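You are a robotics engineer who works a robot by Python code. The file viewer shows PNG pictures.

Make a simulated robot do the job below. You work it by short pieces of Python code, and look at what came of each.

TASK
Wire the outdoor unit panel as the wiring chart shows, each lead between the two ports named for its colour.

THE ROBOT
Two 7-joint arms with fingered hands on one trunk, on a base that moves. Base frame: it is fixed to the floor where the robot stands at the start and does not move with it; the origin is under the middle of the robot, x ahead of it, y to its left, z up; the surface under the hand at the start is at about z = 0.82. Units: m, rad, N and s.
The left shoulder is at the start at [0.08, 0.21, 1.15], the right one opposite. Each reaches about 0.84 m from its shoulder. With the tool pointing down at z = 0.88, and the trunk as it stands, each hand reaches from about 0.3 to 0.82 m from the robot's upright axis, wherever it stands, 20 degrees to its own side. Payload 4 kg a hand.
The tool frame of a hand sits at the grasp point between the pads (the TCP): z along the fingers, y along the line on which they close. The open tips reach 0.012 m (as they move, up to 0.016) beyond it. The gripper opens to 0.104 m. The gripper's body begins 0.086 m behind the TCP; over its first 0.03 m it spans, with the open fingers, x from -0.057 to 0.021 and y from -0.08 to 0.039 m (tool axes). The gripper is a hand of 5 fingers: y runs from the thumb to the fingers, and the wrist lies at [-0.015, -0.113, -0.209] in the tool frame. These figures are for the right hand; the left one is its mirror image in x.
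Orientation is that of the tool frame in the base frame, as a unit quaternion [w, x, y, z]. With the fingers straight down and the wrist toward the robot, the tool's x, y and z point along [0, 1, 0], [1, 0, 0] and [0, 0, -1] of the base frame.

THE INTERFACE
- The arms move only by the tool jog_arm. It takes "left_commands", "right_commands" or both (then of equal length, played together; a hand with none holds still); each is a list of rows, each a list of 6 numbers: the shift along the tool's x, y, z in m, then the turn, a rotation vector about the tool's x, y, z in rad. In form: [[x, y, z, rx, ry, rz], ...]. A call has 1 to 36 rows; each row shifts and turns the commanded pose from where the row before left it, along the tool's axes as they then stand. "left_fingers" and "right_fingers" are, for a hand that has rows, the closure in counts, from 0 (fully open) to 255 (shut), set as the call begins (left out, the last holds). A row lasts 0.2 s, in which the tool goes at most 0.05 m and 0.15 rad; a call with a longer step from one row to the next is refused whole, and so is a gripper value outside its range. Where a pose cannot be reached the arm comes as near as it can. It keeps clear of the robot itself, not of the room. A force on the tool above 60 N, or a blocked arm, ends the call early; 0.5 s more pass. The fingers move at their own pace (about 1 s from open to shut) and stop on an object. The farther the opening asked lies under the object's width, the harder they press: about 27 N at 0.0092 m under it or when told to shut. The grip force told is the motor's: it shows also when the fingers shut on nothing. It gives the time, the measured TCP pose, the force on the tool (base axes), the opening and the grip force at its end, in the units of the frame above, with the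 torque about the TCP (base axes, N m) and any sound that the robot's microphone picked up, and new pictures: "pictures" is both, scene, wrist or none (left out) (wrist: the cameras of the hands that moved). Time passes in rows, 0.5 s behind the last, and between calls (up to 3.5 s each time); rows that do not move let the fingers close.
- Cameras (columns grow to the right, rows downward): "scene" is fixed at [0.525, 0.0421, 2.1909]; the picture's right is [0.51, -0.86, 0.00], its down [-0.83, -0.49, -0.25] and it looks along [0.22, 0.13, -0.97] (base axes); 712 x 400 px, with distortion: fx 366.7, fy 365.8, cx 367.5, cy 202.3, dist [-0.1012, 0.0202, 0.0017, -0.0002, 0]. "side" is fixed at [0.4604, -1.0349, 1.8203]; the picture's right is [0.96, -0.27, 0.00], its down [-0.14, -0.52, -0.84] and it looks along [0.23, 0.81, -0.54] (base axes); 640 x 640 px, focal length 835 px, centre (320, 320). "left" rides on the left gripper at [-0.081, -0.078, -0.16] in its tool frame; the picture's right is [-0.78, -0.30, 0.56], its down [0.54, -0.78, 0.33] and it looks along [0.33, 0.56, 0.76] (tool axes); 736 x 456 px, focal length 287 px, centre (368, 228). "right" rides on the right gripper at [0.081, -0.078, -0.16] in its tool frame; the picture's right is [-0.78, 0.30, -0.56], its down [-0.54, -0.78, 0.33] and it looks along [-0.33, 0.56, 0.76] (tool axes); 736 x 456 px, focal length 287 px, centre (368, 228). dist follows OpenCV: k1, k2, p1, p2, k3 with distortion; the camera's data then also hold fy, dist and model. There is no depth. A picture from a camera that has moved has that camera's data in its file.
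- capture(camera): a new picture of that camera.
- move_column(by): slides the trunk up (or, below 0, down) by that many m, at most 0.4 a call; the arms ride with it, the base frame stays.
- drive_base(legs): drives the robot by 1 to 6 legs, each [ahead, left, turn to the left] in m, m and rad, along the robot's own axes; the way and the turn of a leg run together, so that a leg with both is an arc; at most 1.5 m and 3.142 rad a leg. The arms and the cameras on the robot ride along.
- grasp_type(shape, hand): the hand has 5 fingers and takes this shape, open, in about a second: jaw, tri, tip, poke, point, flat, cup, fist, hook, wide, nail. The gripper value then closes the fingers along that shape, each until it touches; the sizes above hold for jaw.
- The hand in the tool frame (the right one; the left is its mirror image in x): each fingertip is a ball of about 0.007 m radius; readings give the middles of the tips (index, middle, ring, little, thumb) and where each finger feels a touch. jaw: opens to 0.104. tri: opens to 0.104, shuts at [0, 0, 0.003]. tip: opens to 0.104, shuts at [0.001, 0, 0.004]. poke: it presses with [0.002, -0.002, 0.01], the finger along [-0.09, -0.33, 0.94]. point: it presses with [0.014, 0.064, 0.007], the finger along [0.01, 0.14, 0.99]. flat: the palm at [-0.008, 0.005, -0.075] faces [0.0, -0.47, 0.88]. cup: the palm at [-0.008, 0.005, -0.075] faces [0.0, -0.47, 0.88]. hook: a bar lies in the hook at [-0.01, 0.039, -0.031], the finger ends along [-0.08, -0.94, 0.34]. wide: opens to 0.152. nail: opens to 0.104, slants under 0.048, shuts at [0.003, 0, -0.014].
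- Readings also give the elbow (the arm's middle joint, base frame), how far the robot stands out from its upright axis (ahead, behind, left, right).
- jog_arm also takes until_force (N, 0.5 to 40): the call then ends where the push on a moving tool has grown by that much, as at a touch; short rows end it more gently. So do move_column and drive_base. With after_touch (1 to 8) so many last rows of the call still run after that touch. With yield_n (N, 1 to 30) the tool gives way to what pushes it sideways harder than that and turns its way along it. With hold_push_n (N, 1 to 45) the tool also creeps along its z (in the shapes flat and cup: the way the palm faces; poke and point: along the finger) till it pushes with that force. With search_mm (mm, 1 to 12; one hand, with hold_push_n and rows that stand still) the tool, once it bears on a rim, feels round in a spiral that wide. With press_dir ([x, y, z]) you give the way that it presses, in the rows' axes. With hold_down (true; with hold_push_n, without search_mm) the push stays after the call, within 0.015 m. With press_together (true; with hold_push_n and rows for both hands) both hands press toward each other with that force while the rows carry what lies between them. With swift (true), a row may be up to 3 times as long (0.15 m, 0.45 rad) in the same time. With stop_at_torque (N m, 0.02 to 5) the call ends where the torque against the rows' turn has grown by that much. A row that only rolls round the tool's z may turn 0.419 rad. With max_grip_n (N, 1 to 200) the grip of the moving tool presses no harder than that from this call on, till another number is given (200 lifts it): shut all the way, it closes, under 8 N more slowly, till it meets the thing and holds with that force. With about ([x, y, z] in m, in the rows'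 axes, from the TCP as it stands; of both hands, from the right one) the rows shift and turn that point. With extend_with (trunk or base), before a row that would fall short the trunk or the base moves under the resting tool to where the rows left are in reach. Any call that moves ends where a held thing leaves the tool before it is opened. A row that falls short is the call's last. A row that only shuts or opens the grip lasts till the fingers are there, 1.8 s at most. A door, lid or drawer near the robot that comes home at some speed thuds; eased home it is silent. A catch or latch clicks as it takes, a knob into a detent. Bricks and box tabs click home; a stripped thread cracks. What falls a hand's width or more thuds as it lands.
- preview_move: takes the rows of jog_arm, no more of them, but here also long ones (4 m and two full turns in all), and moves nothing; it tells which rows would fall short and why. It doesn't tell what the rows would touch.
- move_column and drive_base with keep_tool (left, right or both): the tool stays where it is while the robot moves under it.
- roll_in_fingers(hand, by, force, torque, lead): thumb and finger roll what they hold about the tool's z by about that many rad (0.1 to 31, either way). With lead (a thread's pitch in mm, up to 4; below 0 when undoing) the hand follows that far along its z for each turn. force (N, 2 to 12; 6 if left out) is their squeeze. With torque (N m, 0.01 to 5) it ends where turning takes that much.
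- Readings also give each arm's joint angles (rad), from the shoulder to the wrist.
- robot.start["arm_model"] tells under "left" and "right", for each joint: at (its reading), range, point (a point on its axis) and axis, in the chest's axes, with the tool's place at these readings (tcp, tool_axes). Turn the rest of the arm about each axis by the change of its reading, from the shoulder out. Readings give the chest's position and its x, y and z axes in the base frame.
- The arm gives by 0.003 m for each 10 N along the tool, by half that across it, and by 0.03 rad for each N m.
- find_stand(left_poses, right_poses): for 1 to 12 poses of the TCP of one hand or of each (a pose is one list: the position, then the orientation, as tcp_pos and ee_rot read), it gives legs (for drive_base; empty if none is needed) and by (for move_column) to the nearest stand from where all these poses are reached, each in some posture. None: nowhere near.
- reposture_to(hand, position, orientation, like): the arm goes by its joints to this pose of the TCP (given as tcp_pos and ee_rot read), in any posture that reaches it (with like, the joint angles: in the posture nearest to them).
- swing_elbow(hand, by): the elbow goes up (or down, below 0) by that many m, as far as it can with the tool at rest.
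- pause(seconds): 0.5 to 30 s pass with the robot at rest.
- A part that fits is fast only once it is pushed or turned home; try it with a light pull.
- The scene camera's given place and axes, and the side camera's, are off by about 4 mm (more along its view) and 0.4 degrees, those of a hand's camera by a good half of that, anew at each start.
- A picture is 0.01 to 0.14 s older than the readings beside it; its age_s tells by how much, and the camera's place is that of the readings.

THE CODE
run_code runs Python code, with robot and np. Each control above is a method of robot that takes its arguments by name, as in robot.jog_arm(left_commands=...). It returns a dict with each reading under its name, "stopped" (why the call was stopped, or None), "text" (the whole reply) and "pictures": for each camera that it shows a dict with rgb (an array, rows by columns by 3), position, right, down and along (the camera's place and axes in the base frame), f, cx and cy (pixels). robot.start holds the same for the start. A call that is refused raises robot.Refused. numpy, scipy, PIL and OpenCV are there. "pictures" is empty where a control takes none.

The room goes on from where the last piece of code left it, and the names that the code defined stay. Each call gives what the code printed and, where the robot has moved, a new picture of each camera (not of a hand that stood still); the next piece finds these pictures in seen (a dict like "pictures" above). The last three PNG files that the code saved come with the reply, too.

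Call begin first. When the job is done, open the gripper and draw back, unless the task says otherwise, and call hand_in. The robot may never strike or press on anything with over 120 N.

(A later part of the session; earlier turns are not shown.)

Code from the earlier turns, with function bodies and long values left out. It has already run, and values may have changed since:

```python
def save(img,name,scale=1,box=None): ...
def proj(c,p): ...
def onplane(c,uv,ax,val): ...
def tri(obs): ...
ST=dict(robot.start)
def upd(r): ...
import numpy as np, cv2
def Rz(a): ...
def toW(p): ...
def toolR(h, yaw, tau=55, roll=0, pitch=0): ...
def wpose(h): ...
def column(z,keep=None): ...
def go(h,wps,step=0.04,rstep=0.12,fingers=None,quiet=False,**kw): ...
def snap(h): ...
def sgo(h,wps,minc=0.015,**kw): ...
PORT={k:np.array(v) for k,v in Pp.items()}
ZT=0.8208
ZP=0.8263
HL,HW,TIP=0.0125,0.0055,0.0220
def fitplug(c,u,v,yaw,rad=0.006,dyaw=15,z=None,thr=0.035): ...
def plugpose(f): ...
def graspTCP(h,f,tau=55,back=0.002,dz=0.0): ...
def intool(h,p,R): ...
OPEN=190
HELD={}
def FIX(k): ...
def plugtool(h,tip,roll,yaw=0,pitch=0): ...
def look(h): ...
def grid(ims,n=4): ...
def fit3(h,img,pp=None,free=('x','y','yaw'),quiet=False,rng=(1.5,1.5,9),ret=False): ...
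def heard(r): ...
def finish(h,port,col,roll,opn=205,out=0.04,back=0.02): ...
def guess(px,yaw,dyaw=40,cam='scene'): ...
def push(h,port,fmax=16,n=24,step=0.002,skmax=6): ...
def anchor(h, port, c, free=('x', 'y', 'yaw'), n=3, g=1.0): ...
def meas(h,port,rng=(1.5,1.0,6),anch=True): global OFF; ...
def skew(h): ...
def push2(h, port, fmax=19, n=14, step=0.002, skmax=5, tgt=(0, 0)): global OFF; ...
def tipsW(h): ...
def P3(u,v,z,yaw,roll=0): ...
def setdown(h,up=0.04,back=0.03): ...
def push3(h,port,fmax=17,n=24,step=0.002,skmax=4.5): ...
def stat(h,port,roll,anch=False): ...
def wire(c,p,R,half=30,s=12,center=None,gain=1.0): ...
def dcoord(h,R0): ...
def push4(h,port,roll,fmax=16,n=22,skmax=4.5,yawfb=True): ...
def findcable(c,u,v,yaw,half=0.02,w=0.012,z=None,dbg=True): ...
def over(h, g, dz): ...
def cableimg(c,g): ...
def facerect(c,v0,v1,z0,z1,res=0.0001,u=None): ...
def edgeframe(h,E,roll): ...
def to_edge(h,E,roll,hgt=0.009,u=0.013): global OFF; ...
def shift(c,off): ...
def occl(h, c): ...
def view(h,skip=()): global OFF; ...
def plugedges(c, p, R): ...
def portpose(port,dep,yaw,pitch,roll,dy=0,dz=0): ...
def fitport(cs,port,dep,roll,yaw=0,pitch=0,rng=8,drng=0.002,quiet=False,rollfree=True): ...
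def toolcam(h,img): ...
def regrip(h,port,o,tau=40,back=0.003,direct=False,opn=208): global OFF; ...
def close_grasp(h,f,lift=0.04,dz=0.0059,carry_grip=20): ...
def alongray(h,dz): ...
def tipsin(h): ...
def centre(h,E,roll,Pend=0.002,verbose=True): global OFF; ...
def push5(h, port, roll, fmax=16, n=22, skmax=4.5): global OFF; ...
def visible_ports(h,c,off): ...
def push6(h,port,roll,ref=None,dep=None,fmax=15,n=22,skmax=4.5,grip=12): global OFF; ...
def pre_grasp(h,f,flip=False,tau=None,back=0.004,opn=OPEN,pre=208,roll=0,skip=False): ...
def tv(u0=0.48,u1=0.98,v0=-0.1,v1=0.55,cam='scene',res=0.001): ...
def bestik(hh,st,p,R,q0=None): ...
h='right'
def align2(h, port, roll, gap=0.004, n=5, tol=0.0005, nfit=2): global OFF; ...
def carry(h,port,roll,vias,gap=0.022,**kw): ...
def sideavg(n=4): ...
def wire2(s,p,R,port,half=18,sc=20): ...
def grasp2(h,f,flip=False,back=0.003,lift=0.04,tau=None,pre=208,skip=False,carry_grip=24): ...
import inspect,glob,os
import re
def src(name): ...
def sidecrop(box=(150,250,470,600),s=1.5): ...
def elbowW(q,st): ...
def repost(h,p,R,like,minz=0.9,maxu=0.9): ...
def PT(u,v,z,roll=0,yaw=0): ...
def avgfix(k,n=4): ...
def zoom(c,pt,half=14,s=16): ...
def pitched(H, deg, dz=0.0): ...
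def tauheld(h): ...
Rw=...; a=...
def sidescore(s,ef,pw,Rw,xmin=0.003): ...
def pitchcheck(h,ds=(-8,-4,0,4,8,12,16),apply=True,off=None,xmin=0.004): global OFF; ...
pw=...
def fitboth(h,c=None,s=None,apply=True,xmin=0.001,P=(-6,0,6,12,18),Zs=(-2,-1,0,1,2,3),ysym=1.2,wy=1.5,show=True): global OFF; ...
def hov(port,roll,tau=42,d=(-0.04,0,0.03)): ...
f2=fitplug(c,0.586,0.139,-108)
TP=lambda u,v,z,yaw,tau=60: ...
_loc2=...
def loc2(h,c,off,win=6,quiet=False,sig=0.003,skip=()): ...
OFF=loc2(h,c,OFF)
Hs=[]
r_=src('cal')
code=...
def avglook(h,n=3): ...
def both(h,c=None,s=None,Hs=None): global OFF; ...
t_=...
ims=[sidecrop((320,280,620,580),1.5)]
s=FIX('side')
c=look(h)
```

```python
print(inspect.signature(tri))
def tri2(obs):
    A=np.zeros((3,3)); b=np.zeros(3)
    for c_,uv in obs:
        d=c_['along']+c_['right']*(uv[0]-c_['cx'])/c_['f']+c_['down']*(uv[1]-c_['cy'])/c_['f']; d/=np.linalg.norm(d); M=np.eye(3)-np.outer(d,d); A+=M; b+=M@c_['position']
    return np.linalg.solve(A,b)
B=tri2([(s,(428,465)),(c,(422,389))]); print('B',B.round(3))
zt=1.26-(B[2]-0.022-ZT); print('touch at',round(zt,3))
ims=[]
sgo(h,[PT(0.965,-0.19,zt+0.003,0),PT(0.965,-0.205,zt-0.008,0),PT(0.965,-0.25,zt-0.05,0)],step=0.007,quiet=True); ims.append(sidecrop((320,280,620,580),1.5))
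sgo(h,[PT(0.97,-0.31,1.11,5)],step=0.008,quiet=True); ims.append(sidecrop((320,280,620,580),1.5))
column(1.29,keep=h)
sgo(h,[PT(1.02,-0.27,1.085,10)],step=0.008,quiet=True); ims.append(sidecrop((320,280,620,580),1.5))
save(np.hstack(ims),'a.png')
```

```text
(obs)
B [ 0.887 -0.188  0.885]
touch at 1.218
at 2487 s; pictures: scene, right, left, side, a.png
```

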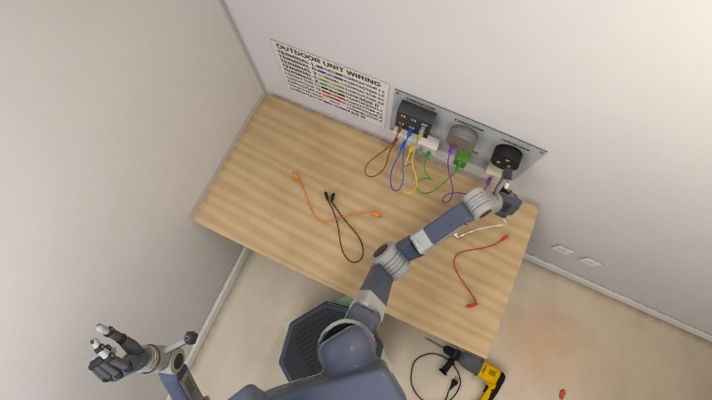

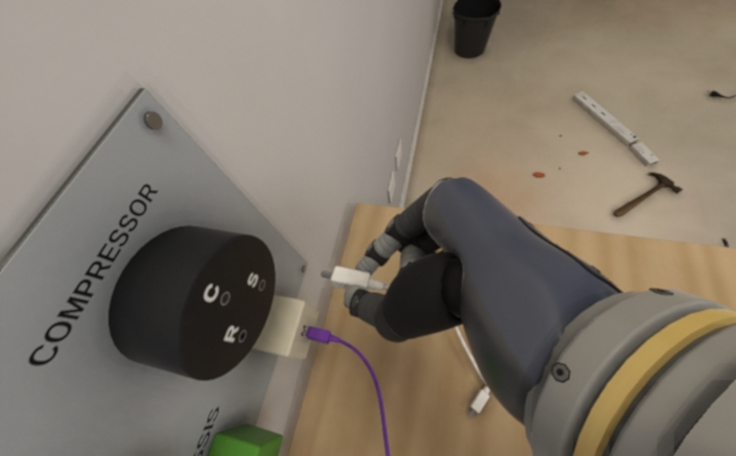

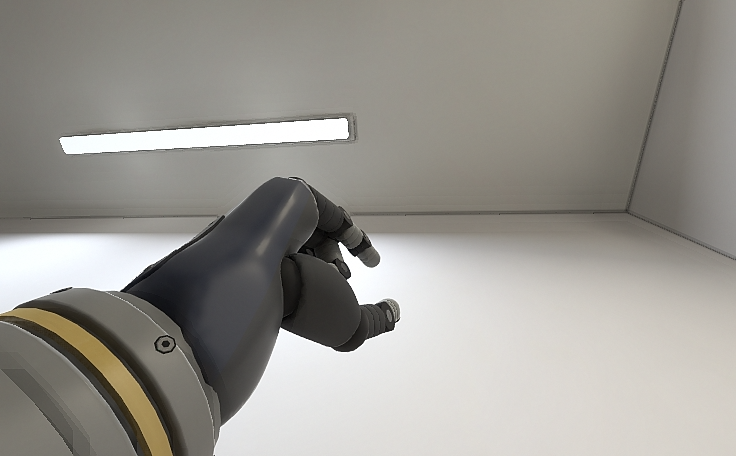

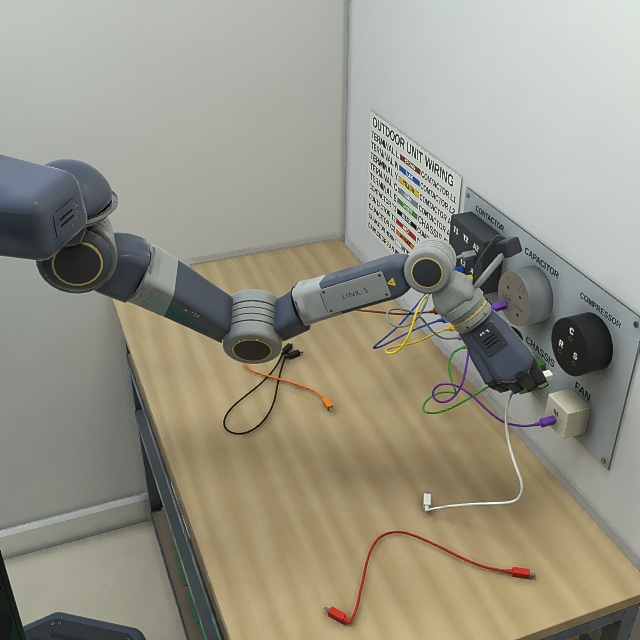

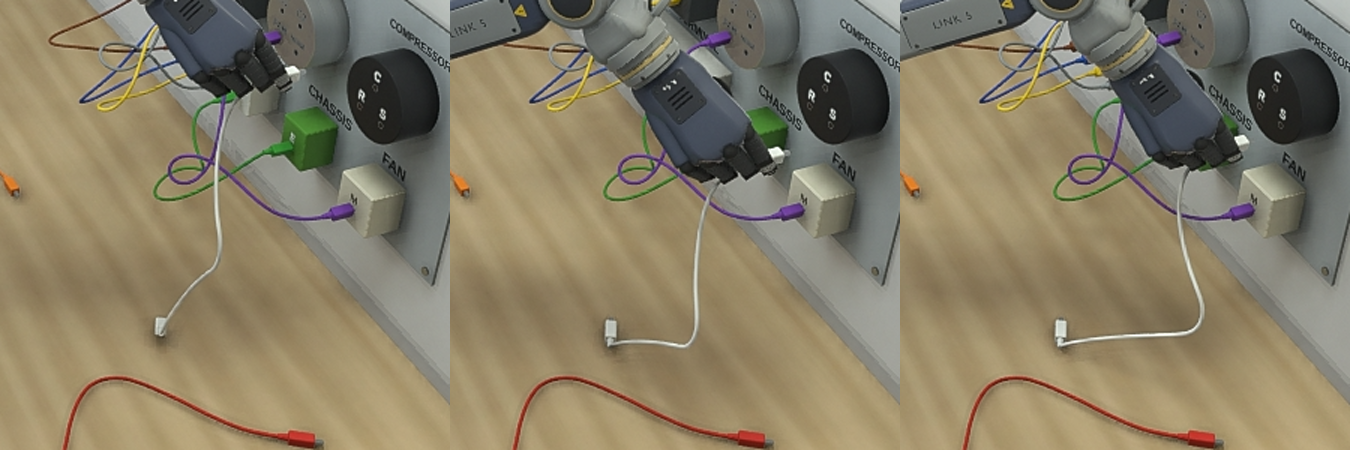

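```python
roll=10
c=look(h); OFF=loc2(h,c,OFF)
carry(h,'cS',roll,[],gap=0.018)
save(fitboth(h,apply=True,P=(-3,0,3,6),Zs=(-1,0,1),xmin=0.0),'b.png')
im=align2(h,'cS',roll); save(im,'a.png'); save(both(h),'c.png')
```

```text
off [-2.9 -1.5  0.7] sd [0.7 0.3 0.9] rot [-0.08 -0.   -0.01] M:0.93/0.1 cC:0.99/0.0 cR:0.99/0.0 cS:0.99/0.1
 q [1.044, 1.042, 0.463, 0.988, -0.675, -1.203, 1.445] elbow [ 0.66 -0.03  1.13]
  start 3 1 cost -188.9 tau 55.5 [[-6.8, -10.3, 0.1], [-6.3, 12.9, 0.4]] tip [25.5 -1.7 19.9]
  start 6 1 cost -189.0 tau 55.2 [[-6.8, -10.3, -0.1], [-6.4, 12.9, 0.4]] tip [25.5 -1.7 19.9]
  start 6 0 cost -189.0 tau 56.6 [[-6.7, -10.3, 0.3], [-6.3, 12.9, 0.8]] tip [25.6 -1.7 19.6]
off [-2.9 -1.7  2. ] sd [0.6 0.3 1.1] rot [ 0.01 -0.12 -0.01] M:0.92/0.1 cC:0.98/0.1 cR:0.99/0.1 cS:0.99/0.1
 fits differ by 0.3 deg, moved 3.2 deg [[-6.6, -10.0, 0.9], [-6.0, 12.3, 1.3]]
 align [-4.4  0.4  0.2] ang 0.0
at 2495 s; pictures: scene, right, side, b.png, a.png, c.png
```

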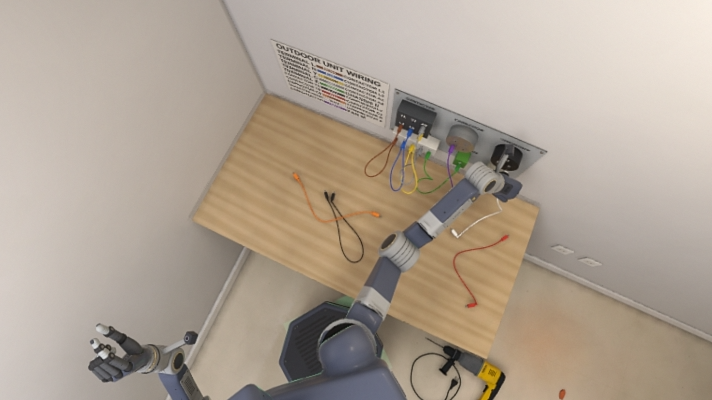

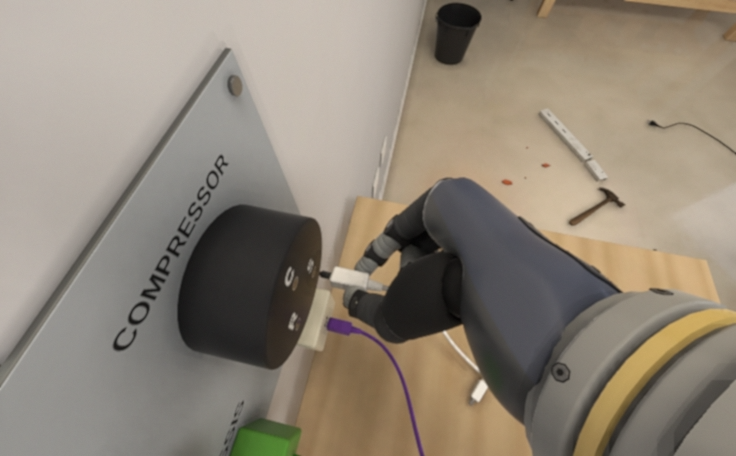

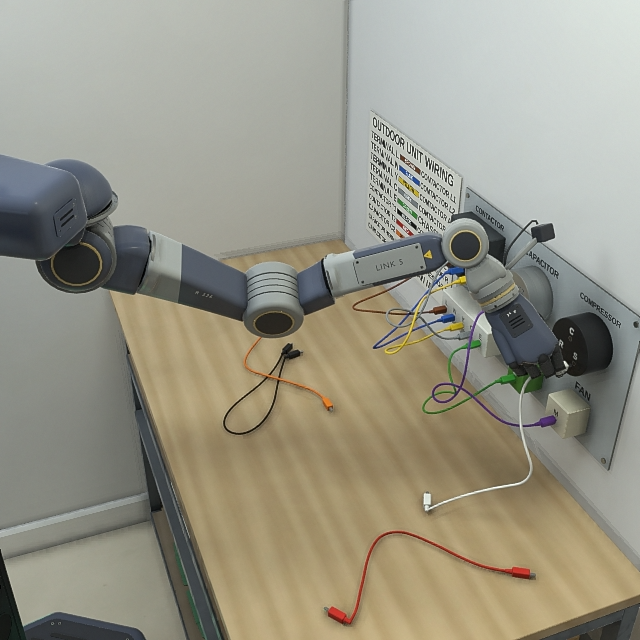

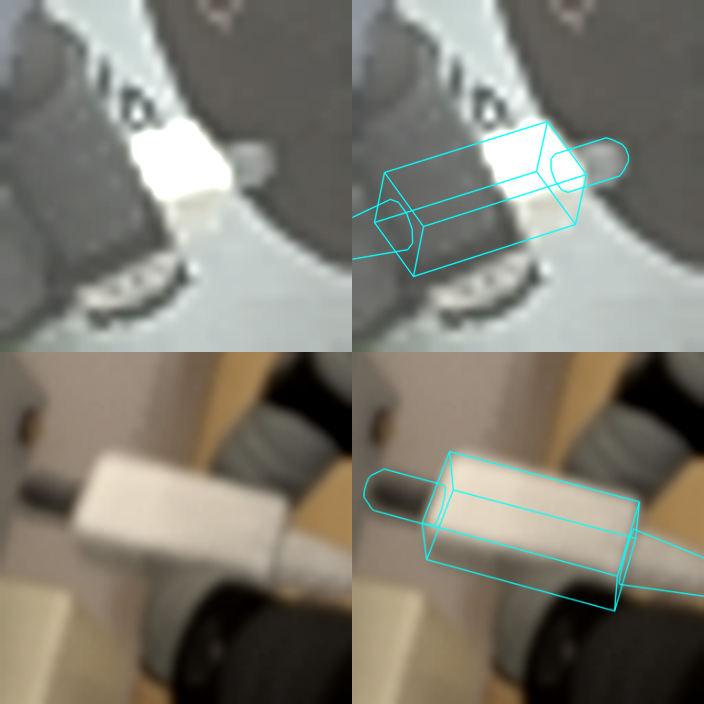

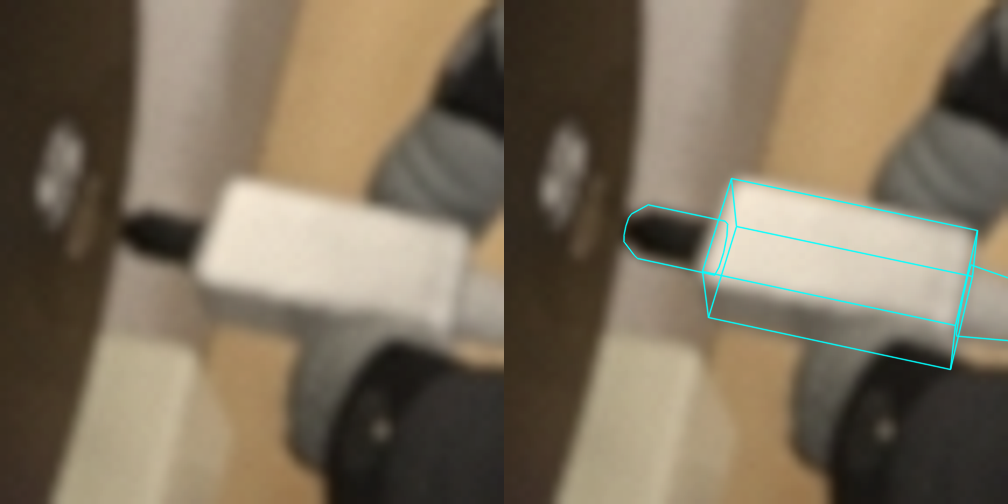

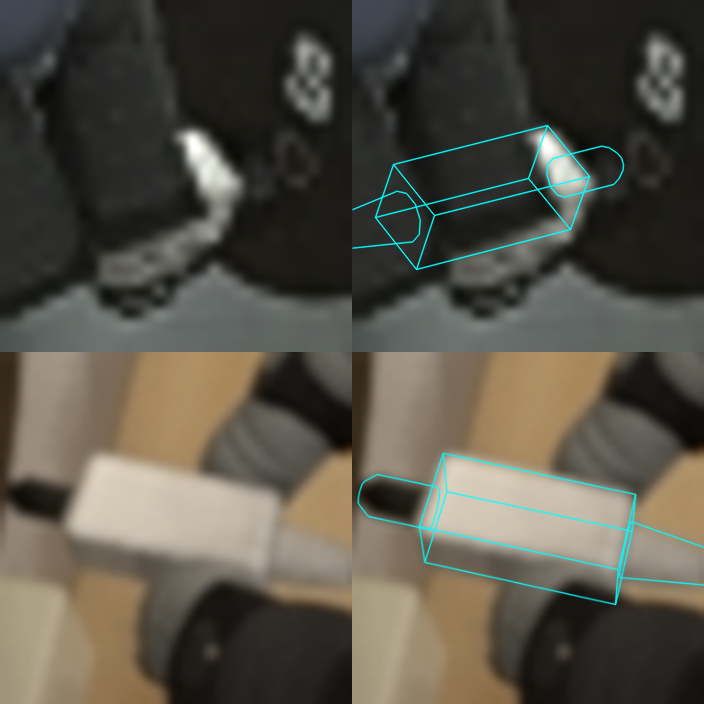

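```python
code='''
OFFM=np.array([-0.0026,-0.00145,0.0014])
def loc2(h,c,off,win=6,quiet=False,sig=0.0009,skip=()):
    import io,contextlib
    b=io.StringIO()
    with contextlib.redirect_stdout(b): o=_loc2(h,c,OFFM,win,quiet,sig,skip)
    print(b.getvalue(),end=''); return o
def withtau(H,tau): 
    a=H[1][:,0]; return pitched(H,tau-np.degrees(np.arctan2(a[0],a[2])))
'''
open('lib48.py','w').write(code); exec(code)
HELD[h]=withtau(HELD[h],50)
go(h,[plugtool(h,PORT['cS']+OFF-[0.016,0,0],15)],step=0.005,rstep=0.03,quiet=True)
upd(robot.pause(seconds=1.0))
c=avglook(h,4); s=avgfix('side',5); Hs=[]
for tau in (46,50,54):
    Hd=fit3(h,c['rgb'],withtau(HELD[h],tau),quiet=True); Hd=fit3(h,c['rgb'],Hd,quiet=True); Hs.append(Hd)
    print(tau,((c['tipsT']-Hd[0])@Hd[1]*1000).round(1).tolist(),((Hd[0]+Hd[1][:,0]*TIP)*1000).round(1))
save(both(h,c,s,Hs),'a.png'); print(OFF*1000)
```

```text
46 [[-7.4, -10.2, 0.1], [-7.9, 12.6, 0.3]] [22.7  0.8 24.2]
50 [[-7.3, -10.3, 0.2], [-7.2, 12.5, 0.2]] [23.8 -0.1 22.5]
54 [[-7.2, -10.4, 0.3], [-6.6, 12.4, 0.1]] [24.8 -0.9 20.7]
[-2.2921 -0.8367  1.572 ]
at 2500 s; pictures: scene, right, side, a.png
```

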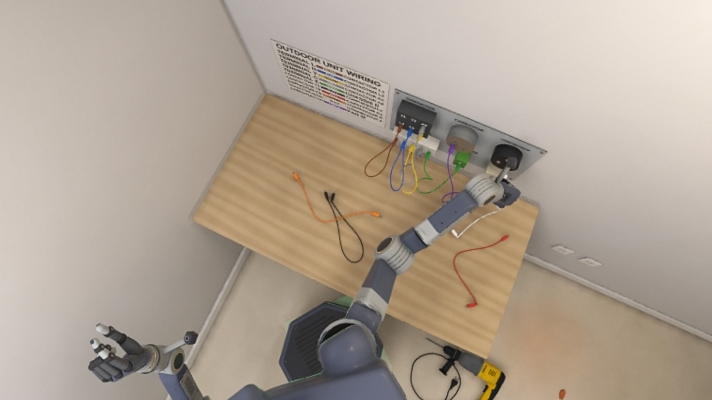

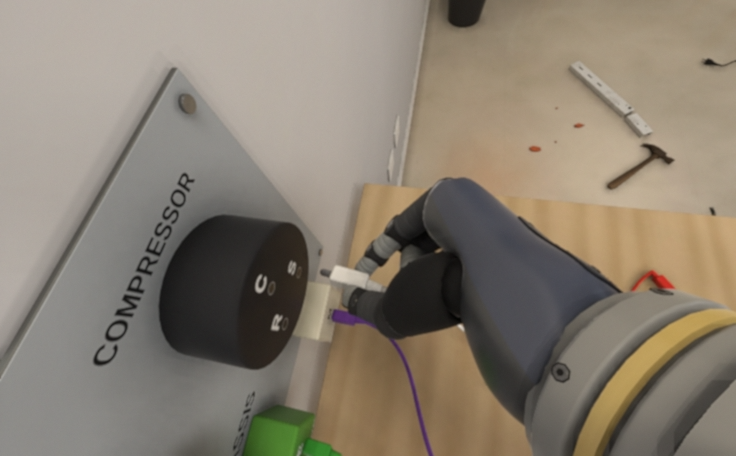

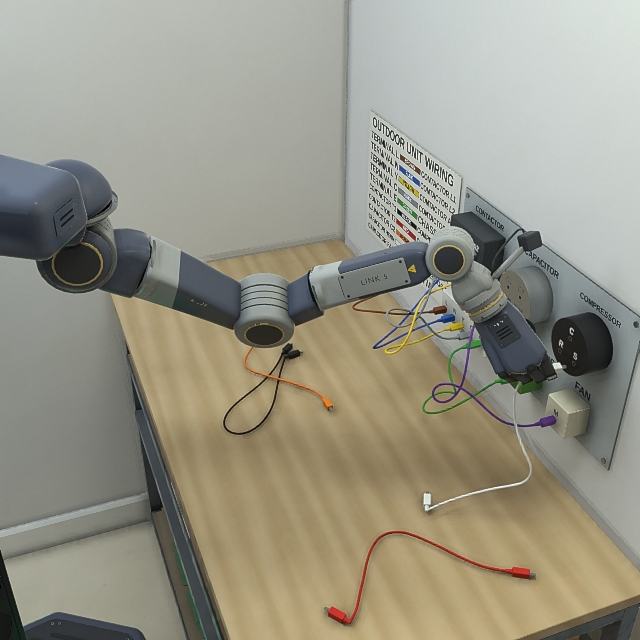

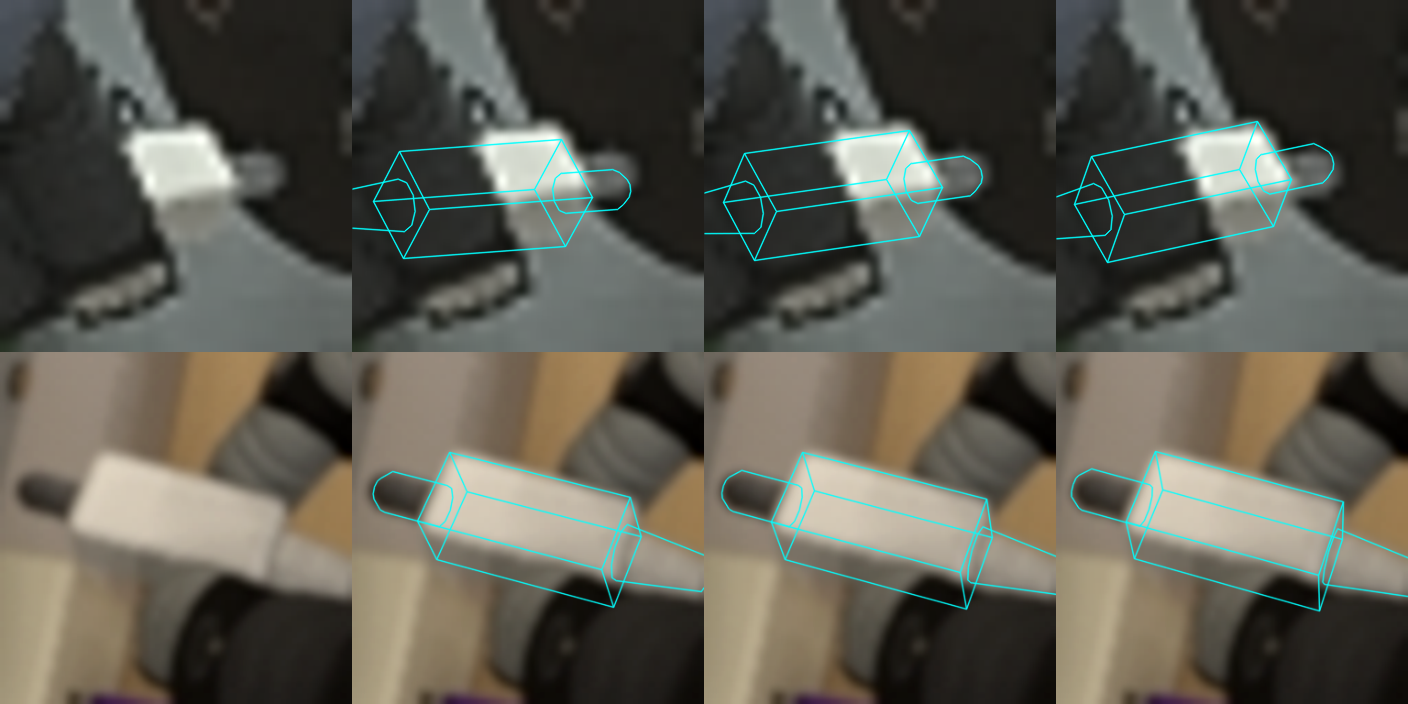

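```python
HELD[h]=withtau(Hs[1],50.7); roll=15
im=align2(h,'cS',roll); save(both(h),'b.png')
sn,ims=push7(h,'cS',roll); print(sn); save(grid(ims[-8:]),'a.png')
```

```text
off [-2.3 -0.8  1.6] sd [0.4 0.2 0.7] rot [ 0.06 -0.07 -0.04] M:0.94/0.1 cC:0.98/0.0 cR:0.99/0.0 cS:0.99/0.1
 fits differ by 2.1 deg, moved 3.1 deg [[-7.1, -10.4, 0.2], [-6.2, 11.9, 1.1]]
 align [-4.  -0.6  0.5] ang 0.4
 align [-3.6  0.2 -0. ] ang 0.4
 dep -3.9 tip [-0.4  0. ] e [0.1 0.1] F [ 0.3 -0.3 -0.2] g5 sk0.0 
 dep -2.6 tip [-0.5 -0.5] e [-0.1 -0.5] F [ 0.   0.1 -0.4] g6 sk0.0 
 dep -0.7 tip [-0.1 -0.1] e [0.4 0. ] F [ 0.1 -0.2  0.3] g5 sk0.4 
 dep -0.2 tip [-0.  -0.3] e [ 0.  -0.1] F [-0.8  0.4  0.1] g6 sk0.4 
 dep 0.8 n img 0.4 pinch -0.4 e [0.4 0.6] F [-1.5 -0.1  0.1] g5 sk0.4 
 dep 2.6 n img 0.3 pinch -0.6 e [-0.1  0. ] F [-2.8 -0.5 -0.3] g12 sk1.6 
 dep 3.2 n img -0.1 pinch -0.8 e [-0.3  0.2] F [-5.5 -0.9 -0.1] g12 sk1.7 
 dep 4.1 n img -0.6 pinch -1.1 e [-0.6  0.6] F [-6.8 -1.  -0.7] g12 sk1.3 
 dep 4.5 n img 0.1 pinch -0.4 e [-0.7 -1.3] F [-8.5 -0.4 -0.4] g12 sk1.3 
 dep 5.6 n img -0.1 pinch -1.2 e [-0.5  0.2] F [-7.9  0.3 -0.3] g12 sk1.2 
 dep 5.6 n img -0.0 pinch -1.1 e [-0.8 -0.6] F [-11.4  -0.2  -0.2] g12 sk1.2 
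 dep 9.0 n img 0.0 pinch -0.9 e [0.6 2. ] F [-8.8 -0.  -0.3] g12 sk2.2 ['heard: snap']
True
at 2521 s; pictures: scene, right, side, b.png, a.png
```

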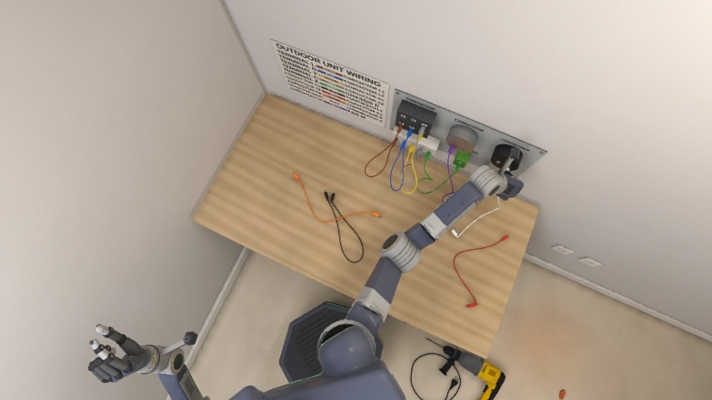

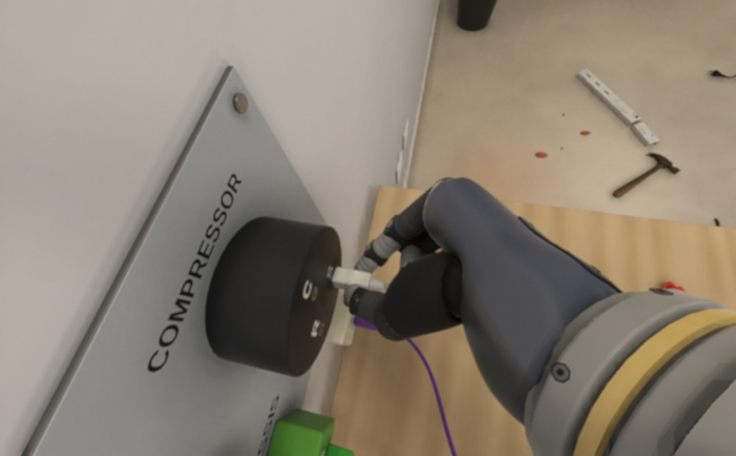

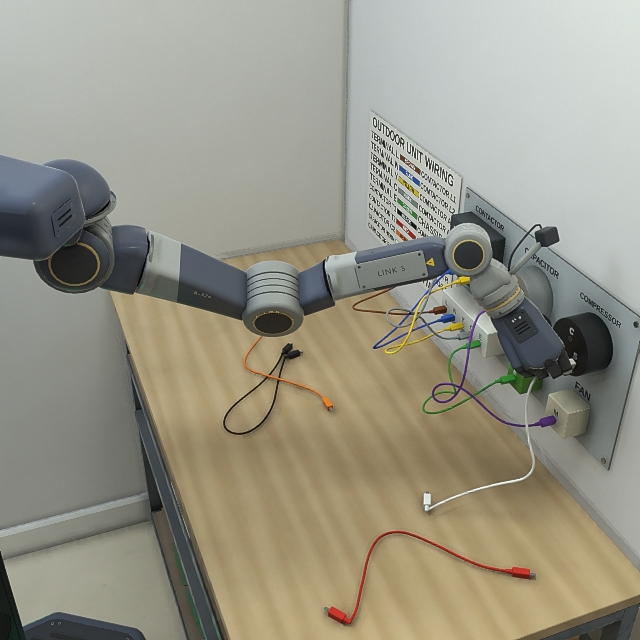

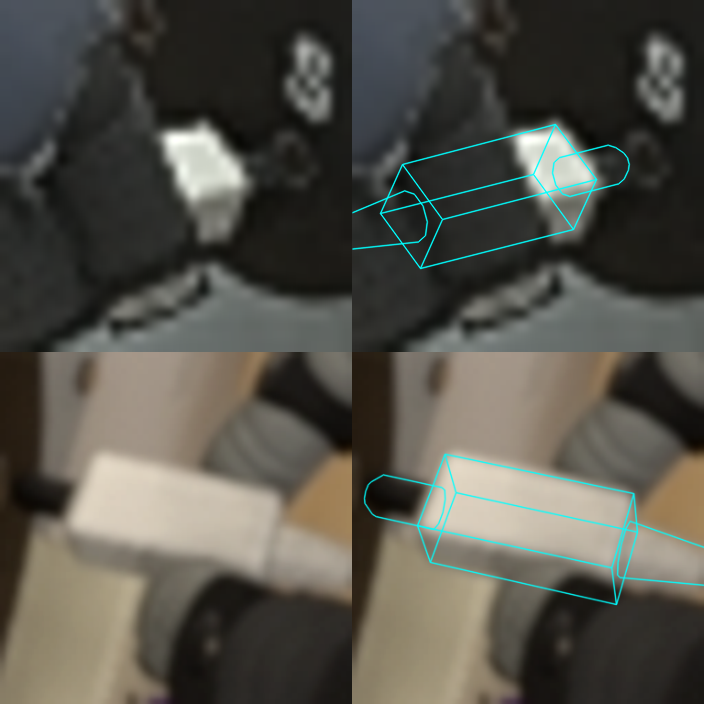

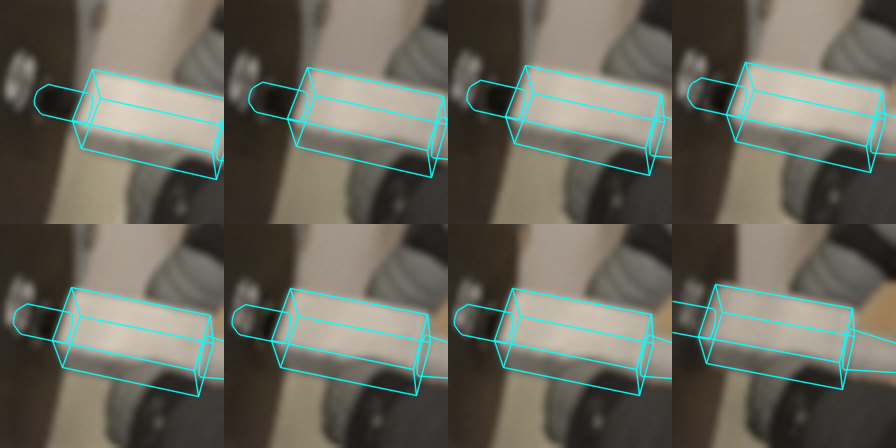

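```python
im=finish(h,'cS','white',roll,opn=210,out=0.03,back=0.02); save(im,'a.png')
p,R=wpose(h)
sgo(h,[(p+[-0.06,0,0.04],None),(np.array([0.86,-0.16,1.10]),toolR(h,25,50))],step=0.015,rstep=0.08,quiet=True,fingers=OPEN)
column(1.25)
sgo(h,[(np.array([0.78,-0.22,0.99]),toolR(h,55,50))],step=0.02,rstep=0.1,quiet=True)
print('elbow',toW(ST[h+'_elbow']).round(2),ST[h+'_joint angles'])
c=look(h); s=FIX('side'); sc_=FIX('scene')
```

```text
seat F [-9.6  0.2 -0.9] []
 pull F [2.6 0.1 0.1] moved -1.6
elbow [ 0.52 -0.04  0.97] [1.316, 0.433, 0.728, 1.796, 0.552, -1.696, -0.047]
at 2541 s; pictures: scene, right, left, side, a.png
```

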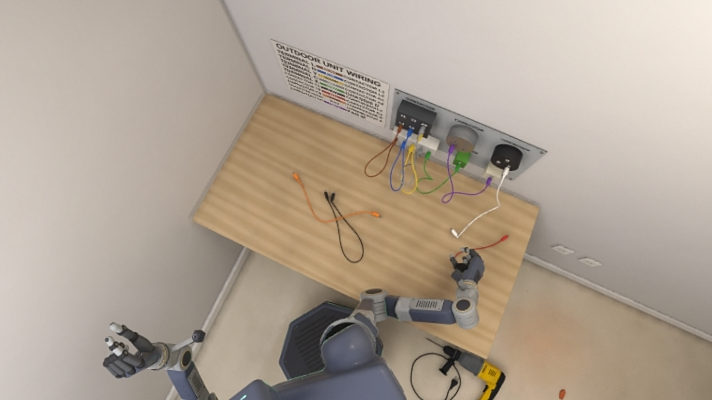

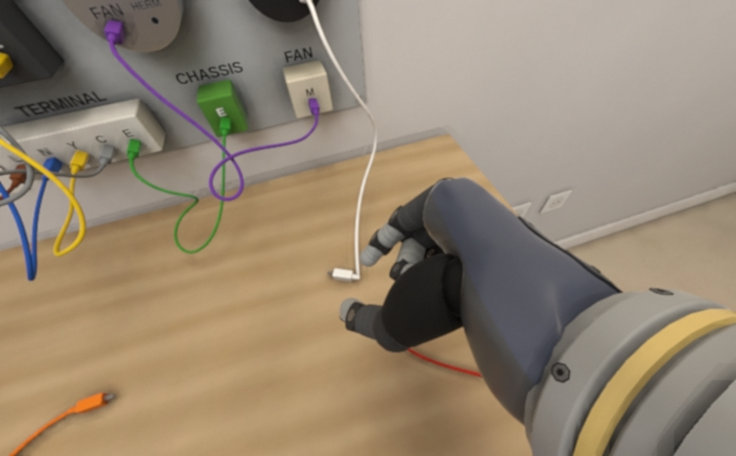

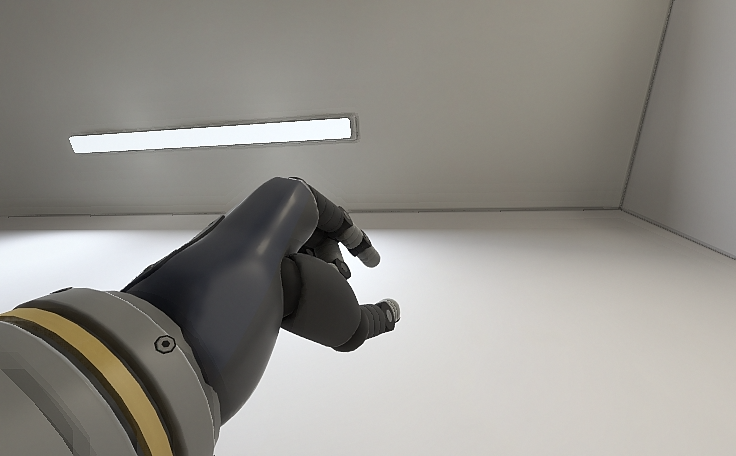

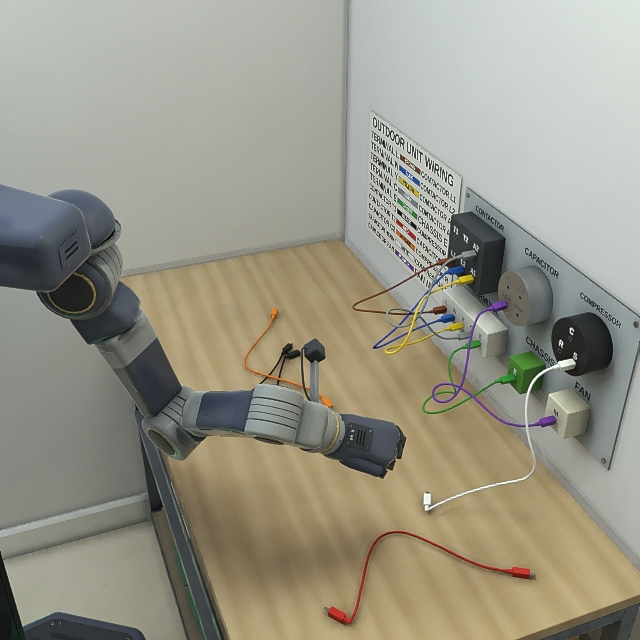

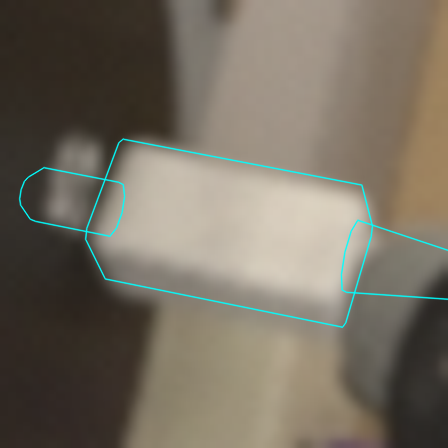

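```python
f=fitplug(c,0.875,-0.20,72,rad=0.008,dyaw=20,thr=0.03); print(np.round(f,4))
hp=np.array([(357,276),(357,255),(358,220),(362,190),(370,163),(376,135),(370,115),(355,92),(335,58),(320,28),(313,10)],float)
sp=np.array([(428,510),(440,504),(460,495),(480,489),(500,486),(520,483),(532,470),(532,450),(528,425),(527,400),(532,382),(545,371),(560,366)],float)
def dens(P,n=200):
    d=np.r_[0,np.cumsum(np.linalg.norm(np.diff(P,axis=0),axis=1))]; t=np.linspace(0,d[-1],n); return np.stack([np.interp(t,d,P[:,0]),np.interp(t,d,P[:,1])],1)
SP=dens(sp); pp,Rp=plugpose(f)
for uv in hp:
    best=min(((np.linalg.norm(proj(s,X)-q)+np.linalg.norm(proj(c,X)-uv),X) for q in SP for X in [tri2([(c,uv),(s,q)])]),key=lambda a:a[0])
    print(round(best[0],1),best[1].round(3),'plug frame mm',((best[1]-pp)@Rp*1000).round(0))
```

```text
[ 0.8801 -0.2102 61.7653]
0.6 [ 0.872 -0.228  0.825] plug frame mm [-19.  -1.  -1.]
0.6 [ 0.893 -0.235  0.841] plug frame mm [-16. -23.  15.]
0.2 [ 0.932 -0.251  0.864] plug frame mm [-11. -65.  38.]
0.2 [ 0.968 -0.269  0.881] plug frame mm [ -10. -106.   54.]
0.4 [ 0.997 -0.291  0.9  ] plug frame mm [ -16. -141.   73.]
0.0 [ 1.003 -0.304  0.938] plug frame mm [ -24. -153.  112.]
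0.2 [ 1.003 -0.297  0.969] plug frame mm [ -19. -149.  143.]
0.1 [ 1.002 -0.281  1.003] plug frame mm [  -5. -141.  176.]
0.8 [ 1.004 -0.265  1.04 ] plug frame mm [  11. -135.  214.]
0.5 [ 1.015 -0.256  1.066] plug frame mm [  24. -140.  239.]
0.5 [ 1.033 -0.254  1.077] plug frame mm [  33. -155.  250.]
at 2541 s; pictures: none, as the robot has not moved
```

```python
g=(f[0],f[1],f[2]); p,R=graspTCP(h,g,45)
sgo(h,[(p+[0,0,0.07]-Rz(np.radians(g[2]))@[0.03,0,0],R)],quiet=True,fingers=OPEN,step=0.02)
c=look(h); f=tuple(round(float(x),4) for x in fitplug(c,*f,thr=0.03)); print(f,'elbow',toW(ST[h+'_elbow']).round(2),ST[h+'_joint angles'])
im1=wire(c,*plugpose(f),half=40,s=5)
p,R=graspTCP(h,f,45,back=0.001)
sgo(h,[(p+[0,0,0.045]+Rz(np.radians(f[2]))@[0.008,0,0],R)],quiet=True,step=0.01,fingers=200)
go(h,[(p+[0,0,0.012]+Rz(np.radians(f[2]))@[0.004,0,0],R)],quiet=True,step=0.004,fingers=204,until_force=3)
c=look(h); save(np.vstack([im1,wire(c,*plugpose(f),half=40,s=5)]),'a.png')
```

```text
(0.8762, -0.2181, 75.9588) elbow [ 0.55 -0.06  0.99] [1.37, 0.576, 0.705, 1.213, 0.578, -1.422, -0.312]
at 2547 s; pictures: scene, right, side, a.png
```

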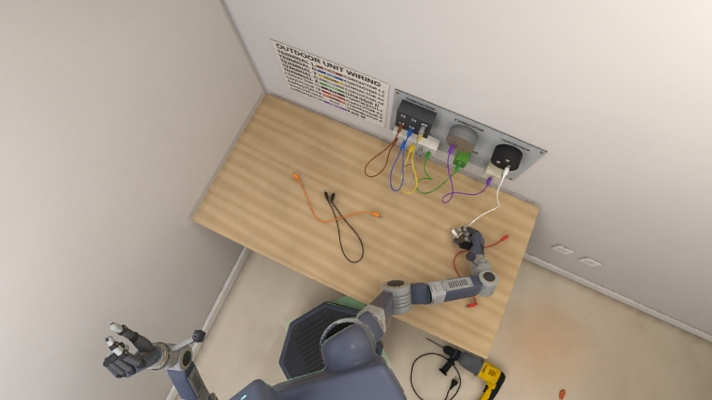

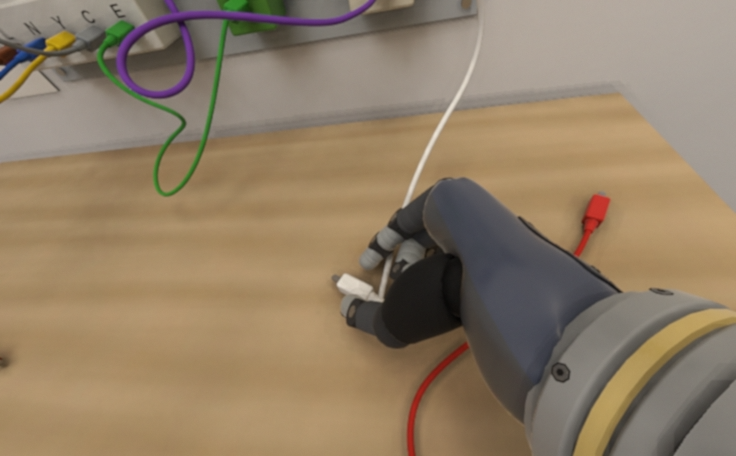

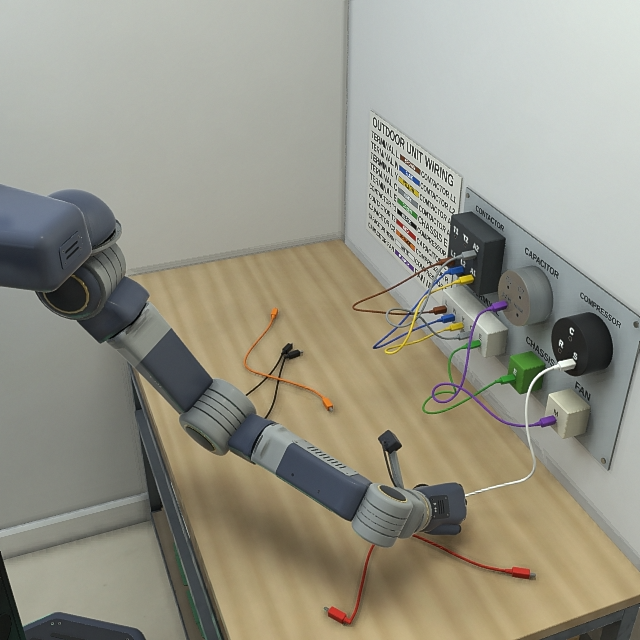

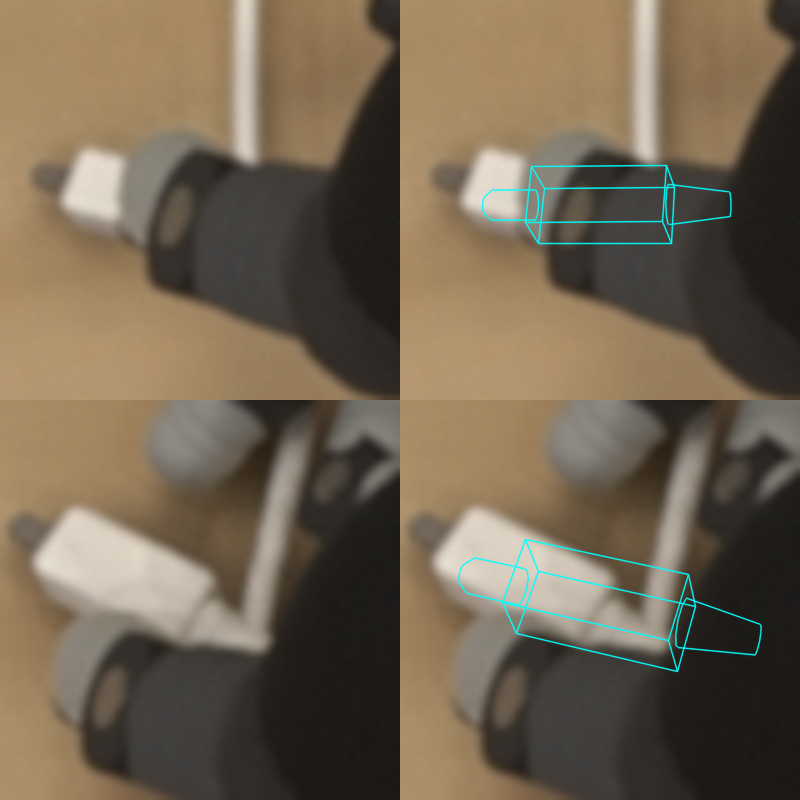

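```python
f=tuple(round(float(x),4) for x in fitplug(c,0.880,-0.207,60,thr=0.03,rad=0.004,dyaw=8)); print(f)
Hh=fit3(h,c['rgb'],intool(h,*plugpose(f))); p,R=wpose(h); pw,Rw=p+R@Hh[0],R@Hh[1]; f2=(pw[0],pw[1],np.degrees(np.arctan2(Rw[1,0],Rw[0,0]))); print(np.round(f2,4))
im1=wire(c,*plugpose(f2),half=40,s=5); f=f2
p,R=graspTCP(h,f,45,back=0.002); p=p+R@[0,0.0008,0]
go(h,[(p+[0,0,0.012],R)],quiet=True,step=0.004,rstep=0.05,fingers=206,until_force=3)
c=look(h); save(np.vstack([im1,wire(c,*plugpose(f),half=40,s=5)]),'a.png')
```

```text
(0.8626, -0.226, 75.3236)
Traceback (most recent call last):
  File "code274", line 2, in <module>
    Hh=fit3(h,c['rgb'],intool(h,*plugpose(f))); p,R=wpose(h); pw,Rw=p+R@Hh[0],R@Hh[1]; f2=(pw[0],pw[1],np.degrees(np.arctan2(Rw[1,0],Rw[0,0]))); print(np.round(f2,4))
cv2.error: OpenCV(4.12.0) /io/opencv/modules/imgproc/src/imgwarp.cpp:1703: error: (-215:Assertion failed) !_map1.empty() in function 'remap'
at 2547 s; pictures: none, as the robot has not moved
```

```python
def tablefit(h,c,f,rng=(3,3,9)):
    Hh=fit3(h,c['rgb'],intool(h,*plugpose(f)),rng=rng,quiet=True); Hh=fit3(h,c['rgb'],Hh); p,R=wpose(h); pw,Rw=p+R@Hh[0],R@Hh[1]
    return (float(pw[0]),float(pw[1]),float(np.degrees(np.arctan2(Rw[1,0],Rw[0,0]))))
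c=look(h)
a=onplane(c,(354,286),ZP) if True else None; print(a)
f=tablefit(h,c,(a[0],a[1],60)); print(np.round(f,4))
save(wire(c,*plugpose(f),half=40,s=5),'a.png')
```

```text
Traceback (most recent call last):
  File "code275", line 5, in <module>
    a=onplane(c,(354,286),ZP) if True else None; print(a)
      ~~~~~~~^^^^^^^^^^^^^^^^
TypeError: onplane() missing 1 required positional argument: 'val'
at 2548 s; pictures: scene, side
```

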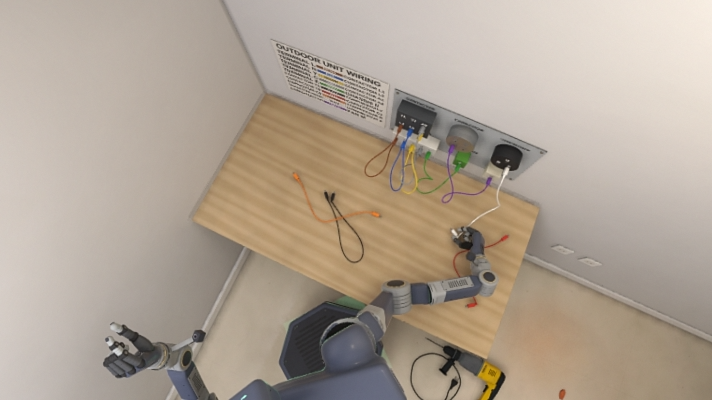

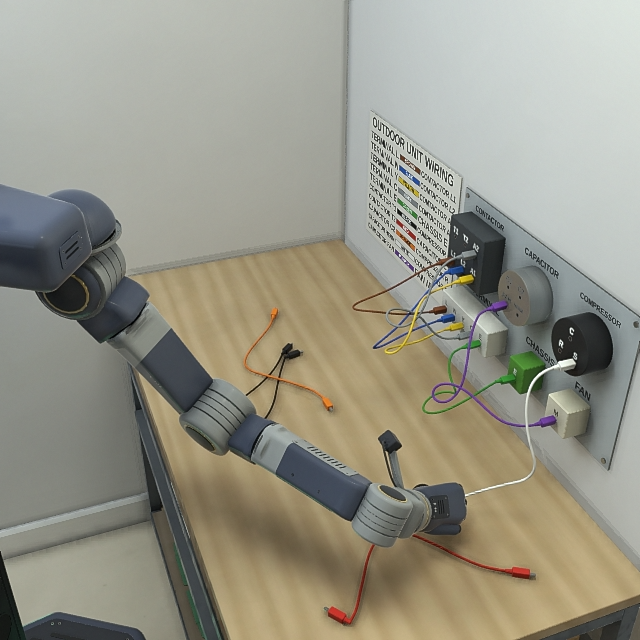

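```python
a=onplane(c,(354,287),2,ZP); print(a)
f=tablefit(h,c,(a[0],a[1],60)); print(np.round(f,4))
save(wire(c,*plugpose(f),half=40,s=5),'a.png')
```

```text
[ 0.8808 -0.2059  0.8263]
fit3 {'x': -0.0, 'y': 0.0, 'yaw': -0.1} score 0.94 n=53
[ 0.8799 -0.2071 61.8688]
at 2548 s; pictures: a.png
```

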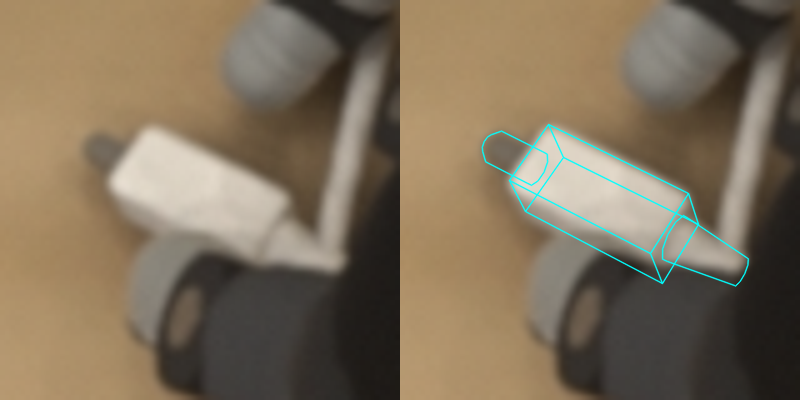

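```python
g=(f[0],f[1],f[2]+3)
p,R=graspTCP(h,g,45,back=0.002); p=p+R@[0,0.0008,0]
go(h,[(p+[0,0,0.013],R)],quiet=True,step=0.004,rstep=0.05,fingers=206,until_force=3)
go(h,[(p+[0,0,0.007],R)],quiet=True,step=0.002,fingers=208,until_force=3)
c=look(h); f1=tablefit(h,c,f,rng=(1.5,1.5,6)); print(np.round(f1,4)); im1=wire(c,*plugpose(f1),half=40,s=5)
pre_grasp(h,(f1[0],f1[1],f1[2]+3),back=0.002,skip=True)
c=look(h); f2=tablefit(h,c,f1,rng=(1.5,1.5,6)); print(np.round(f2,4),'tips',((tipsW(h)[[0,4]]-plugpose(f2)[0])@plugpose(f2)[1]*1000).round(1).tolist())
save(np.vstack([im1,wire(c,*plugpose(f2),half=40,s=5)]),'a.png')
```

```text
fit3 {'x': -0.3, 'y': -0.0, 'yaw': 0.1} score 0.94 n=52
[ 0.8788 -0.2088 62.7638]
touch 1.3/1.6N {4: [-0.0, 4.0, -10.0]} tips z [10.   8.9]
fit3 {'x': 0.0, 'y': -0.1, 'yaw': 0.3} score 1.00 n=69
[ 0.8809 -0.2097 65.1518] tips [[0.1, -17.3, 2.9], [-3.1, 15.9, 2.9]]
at 2554 s; pictures: scene, right, side, a.png
```

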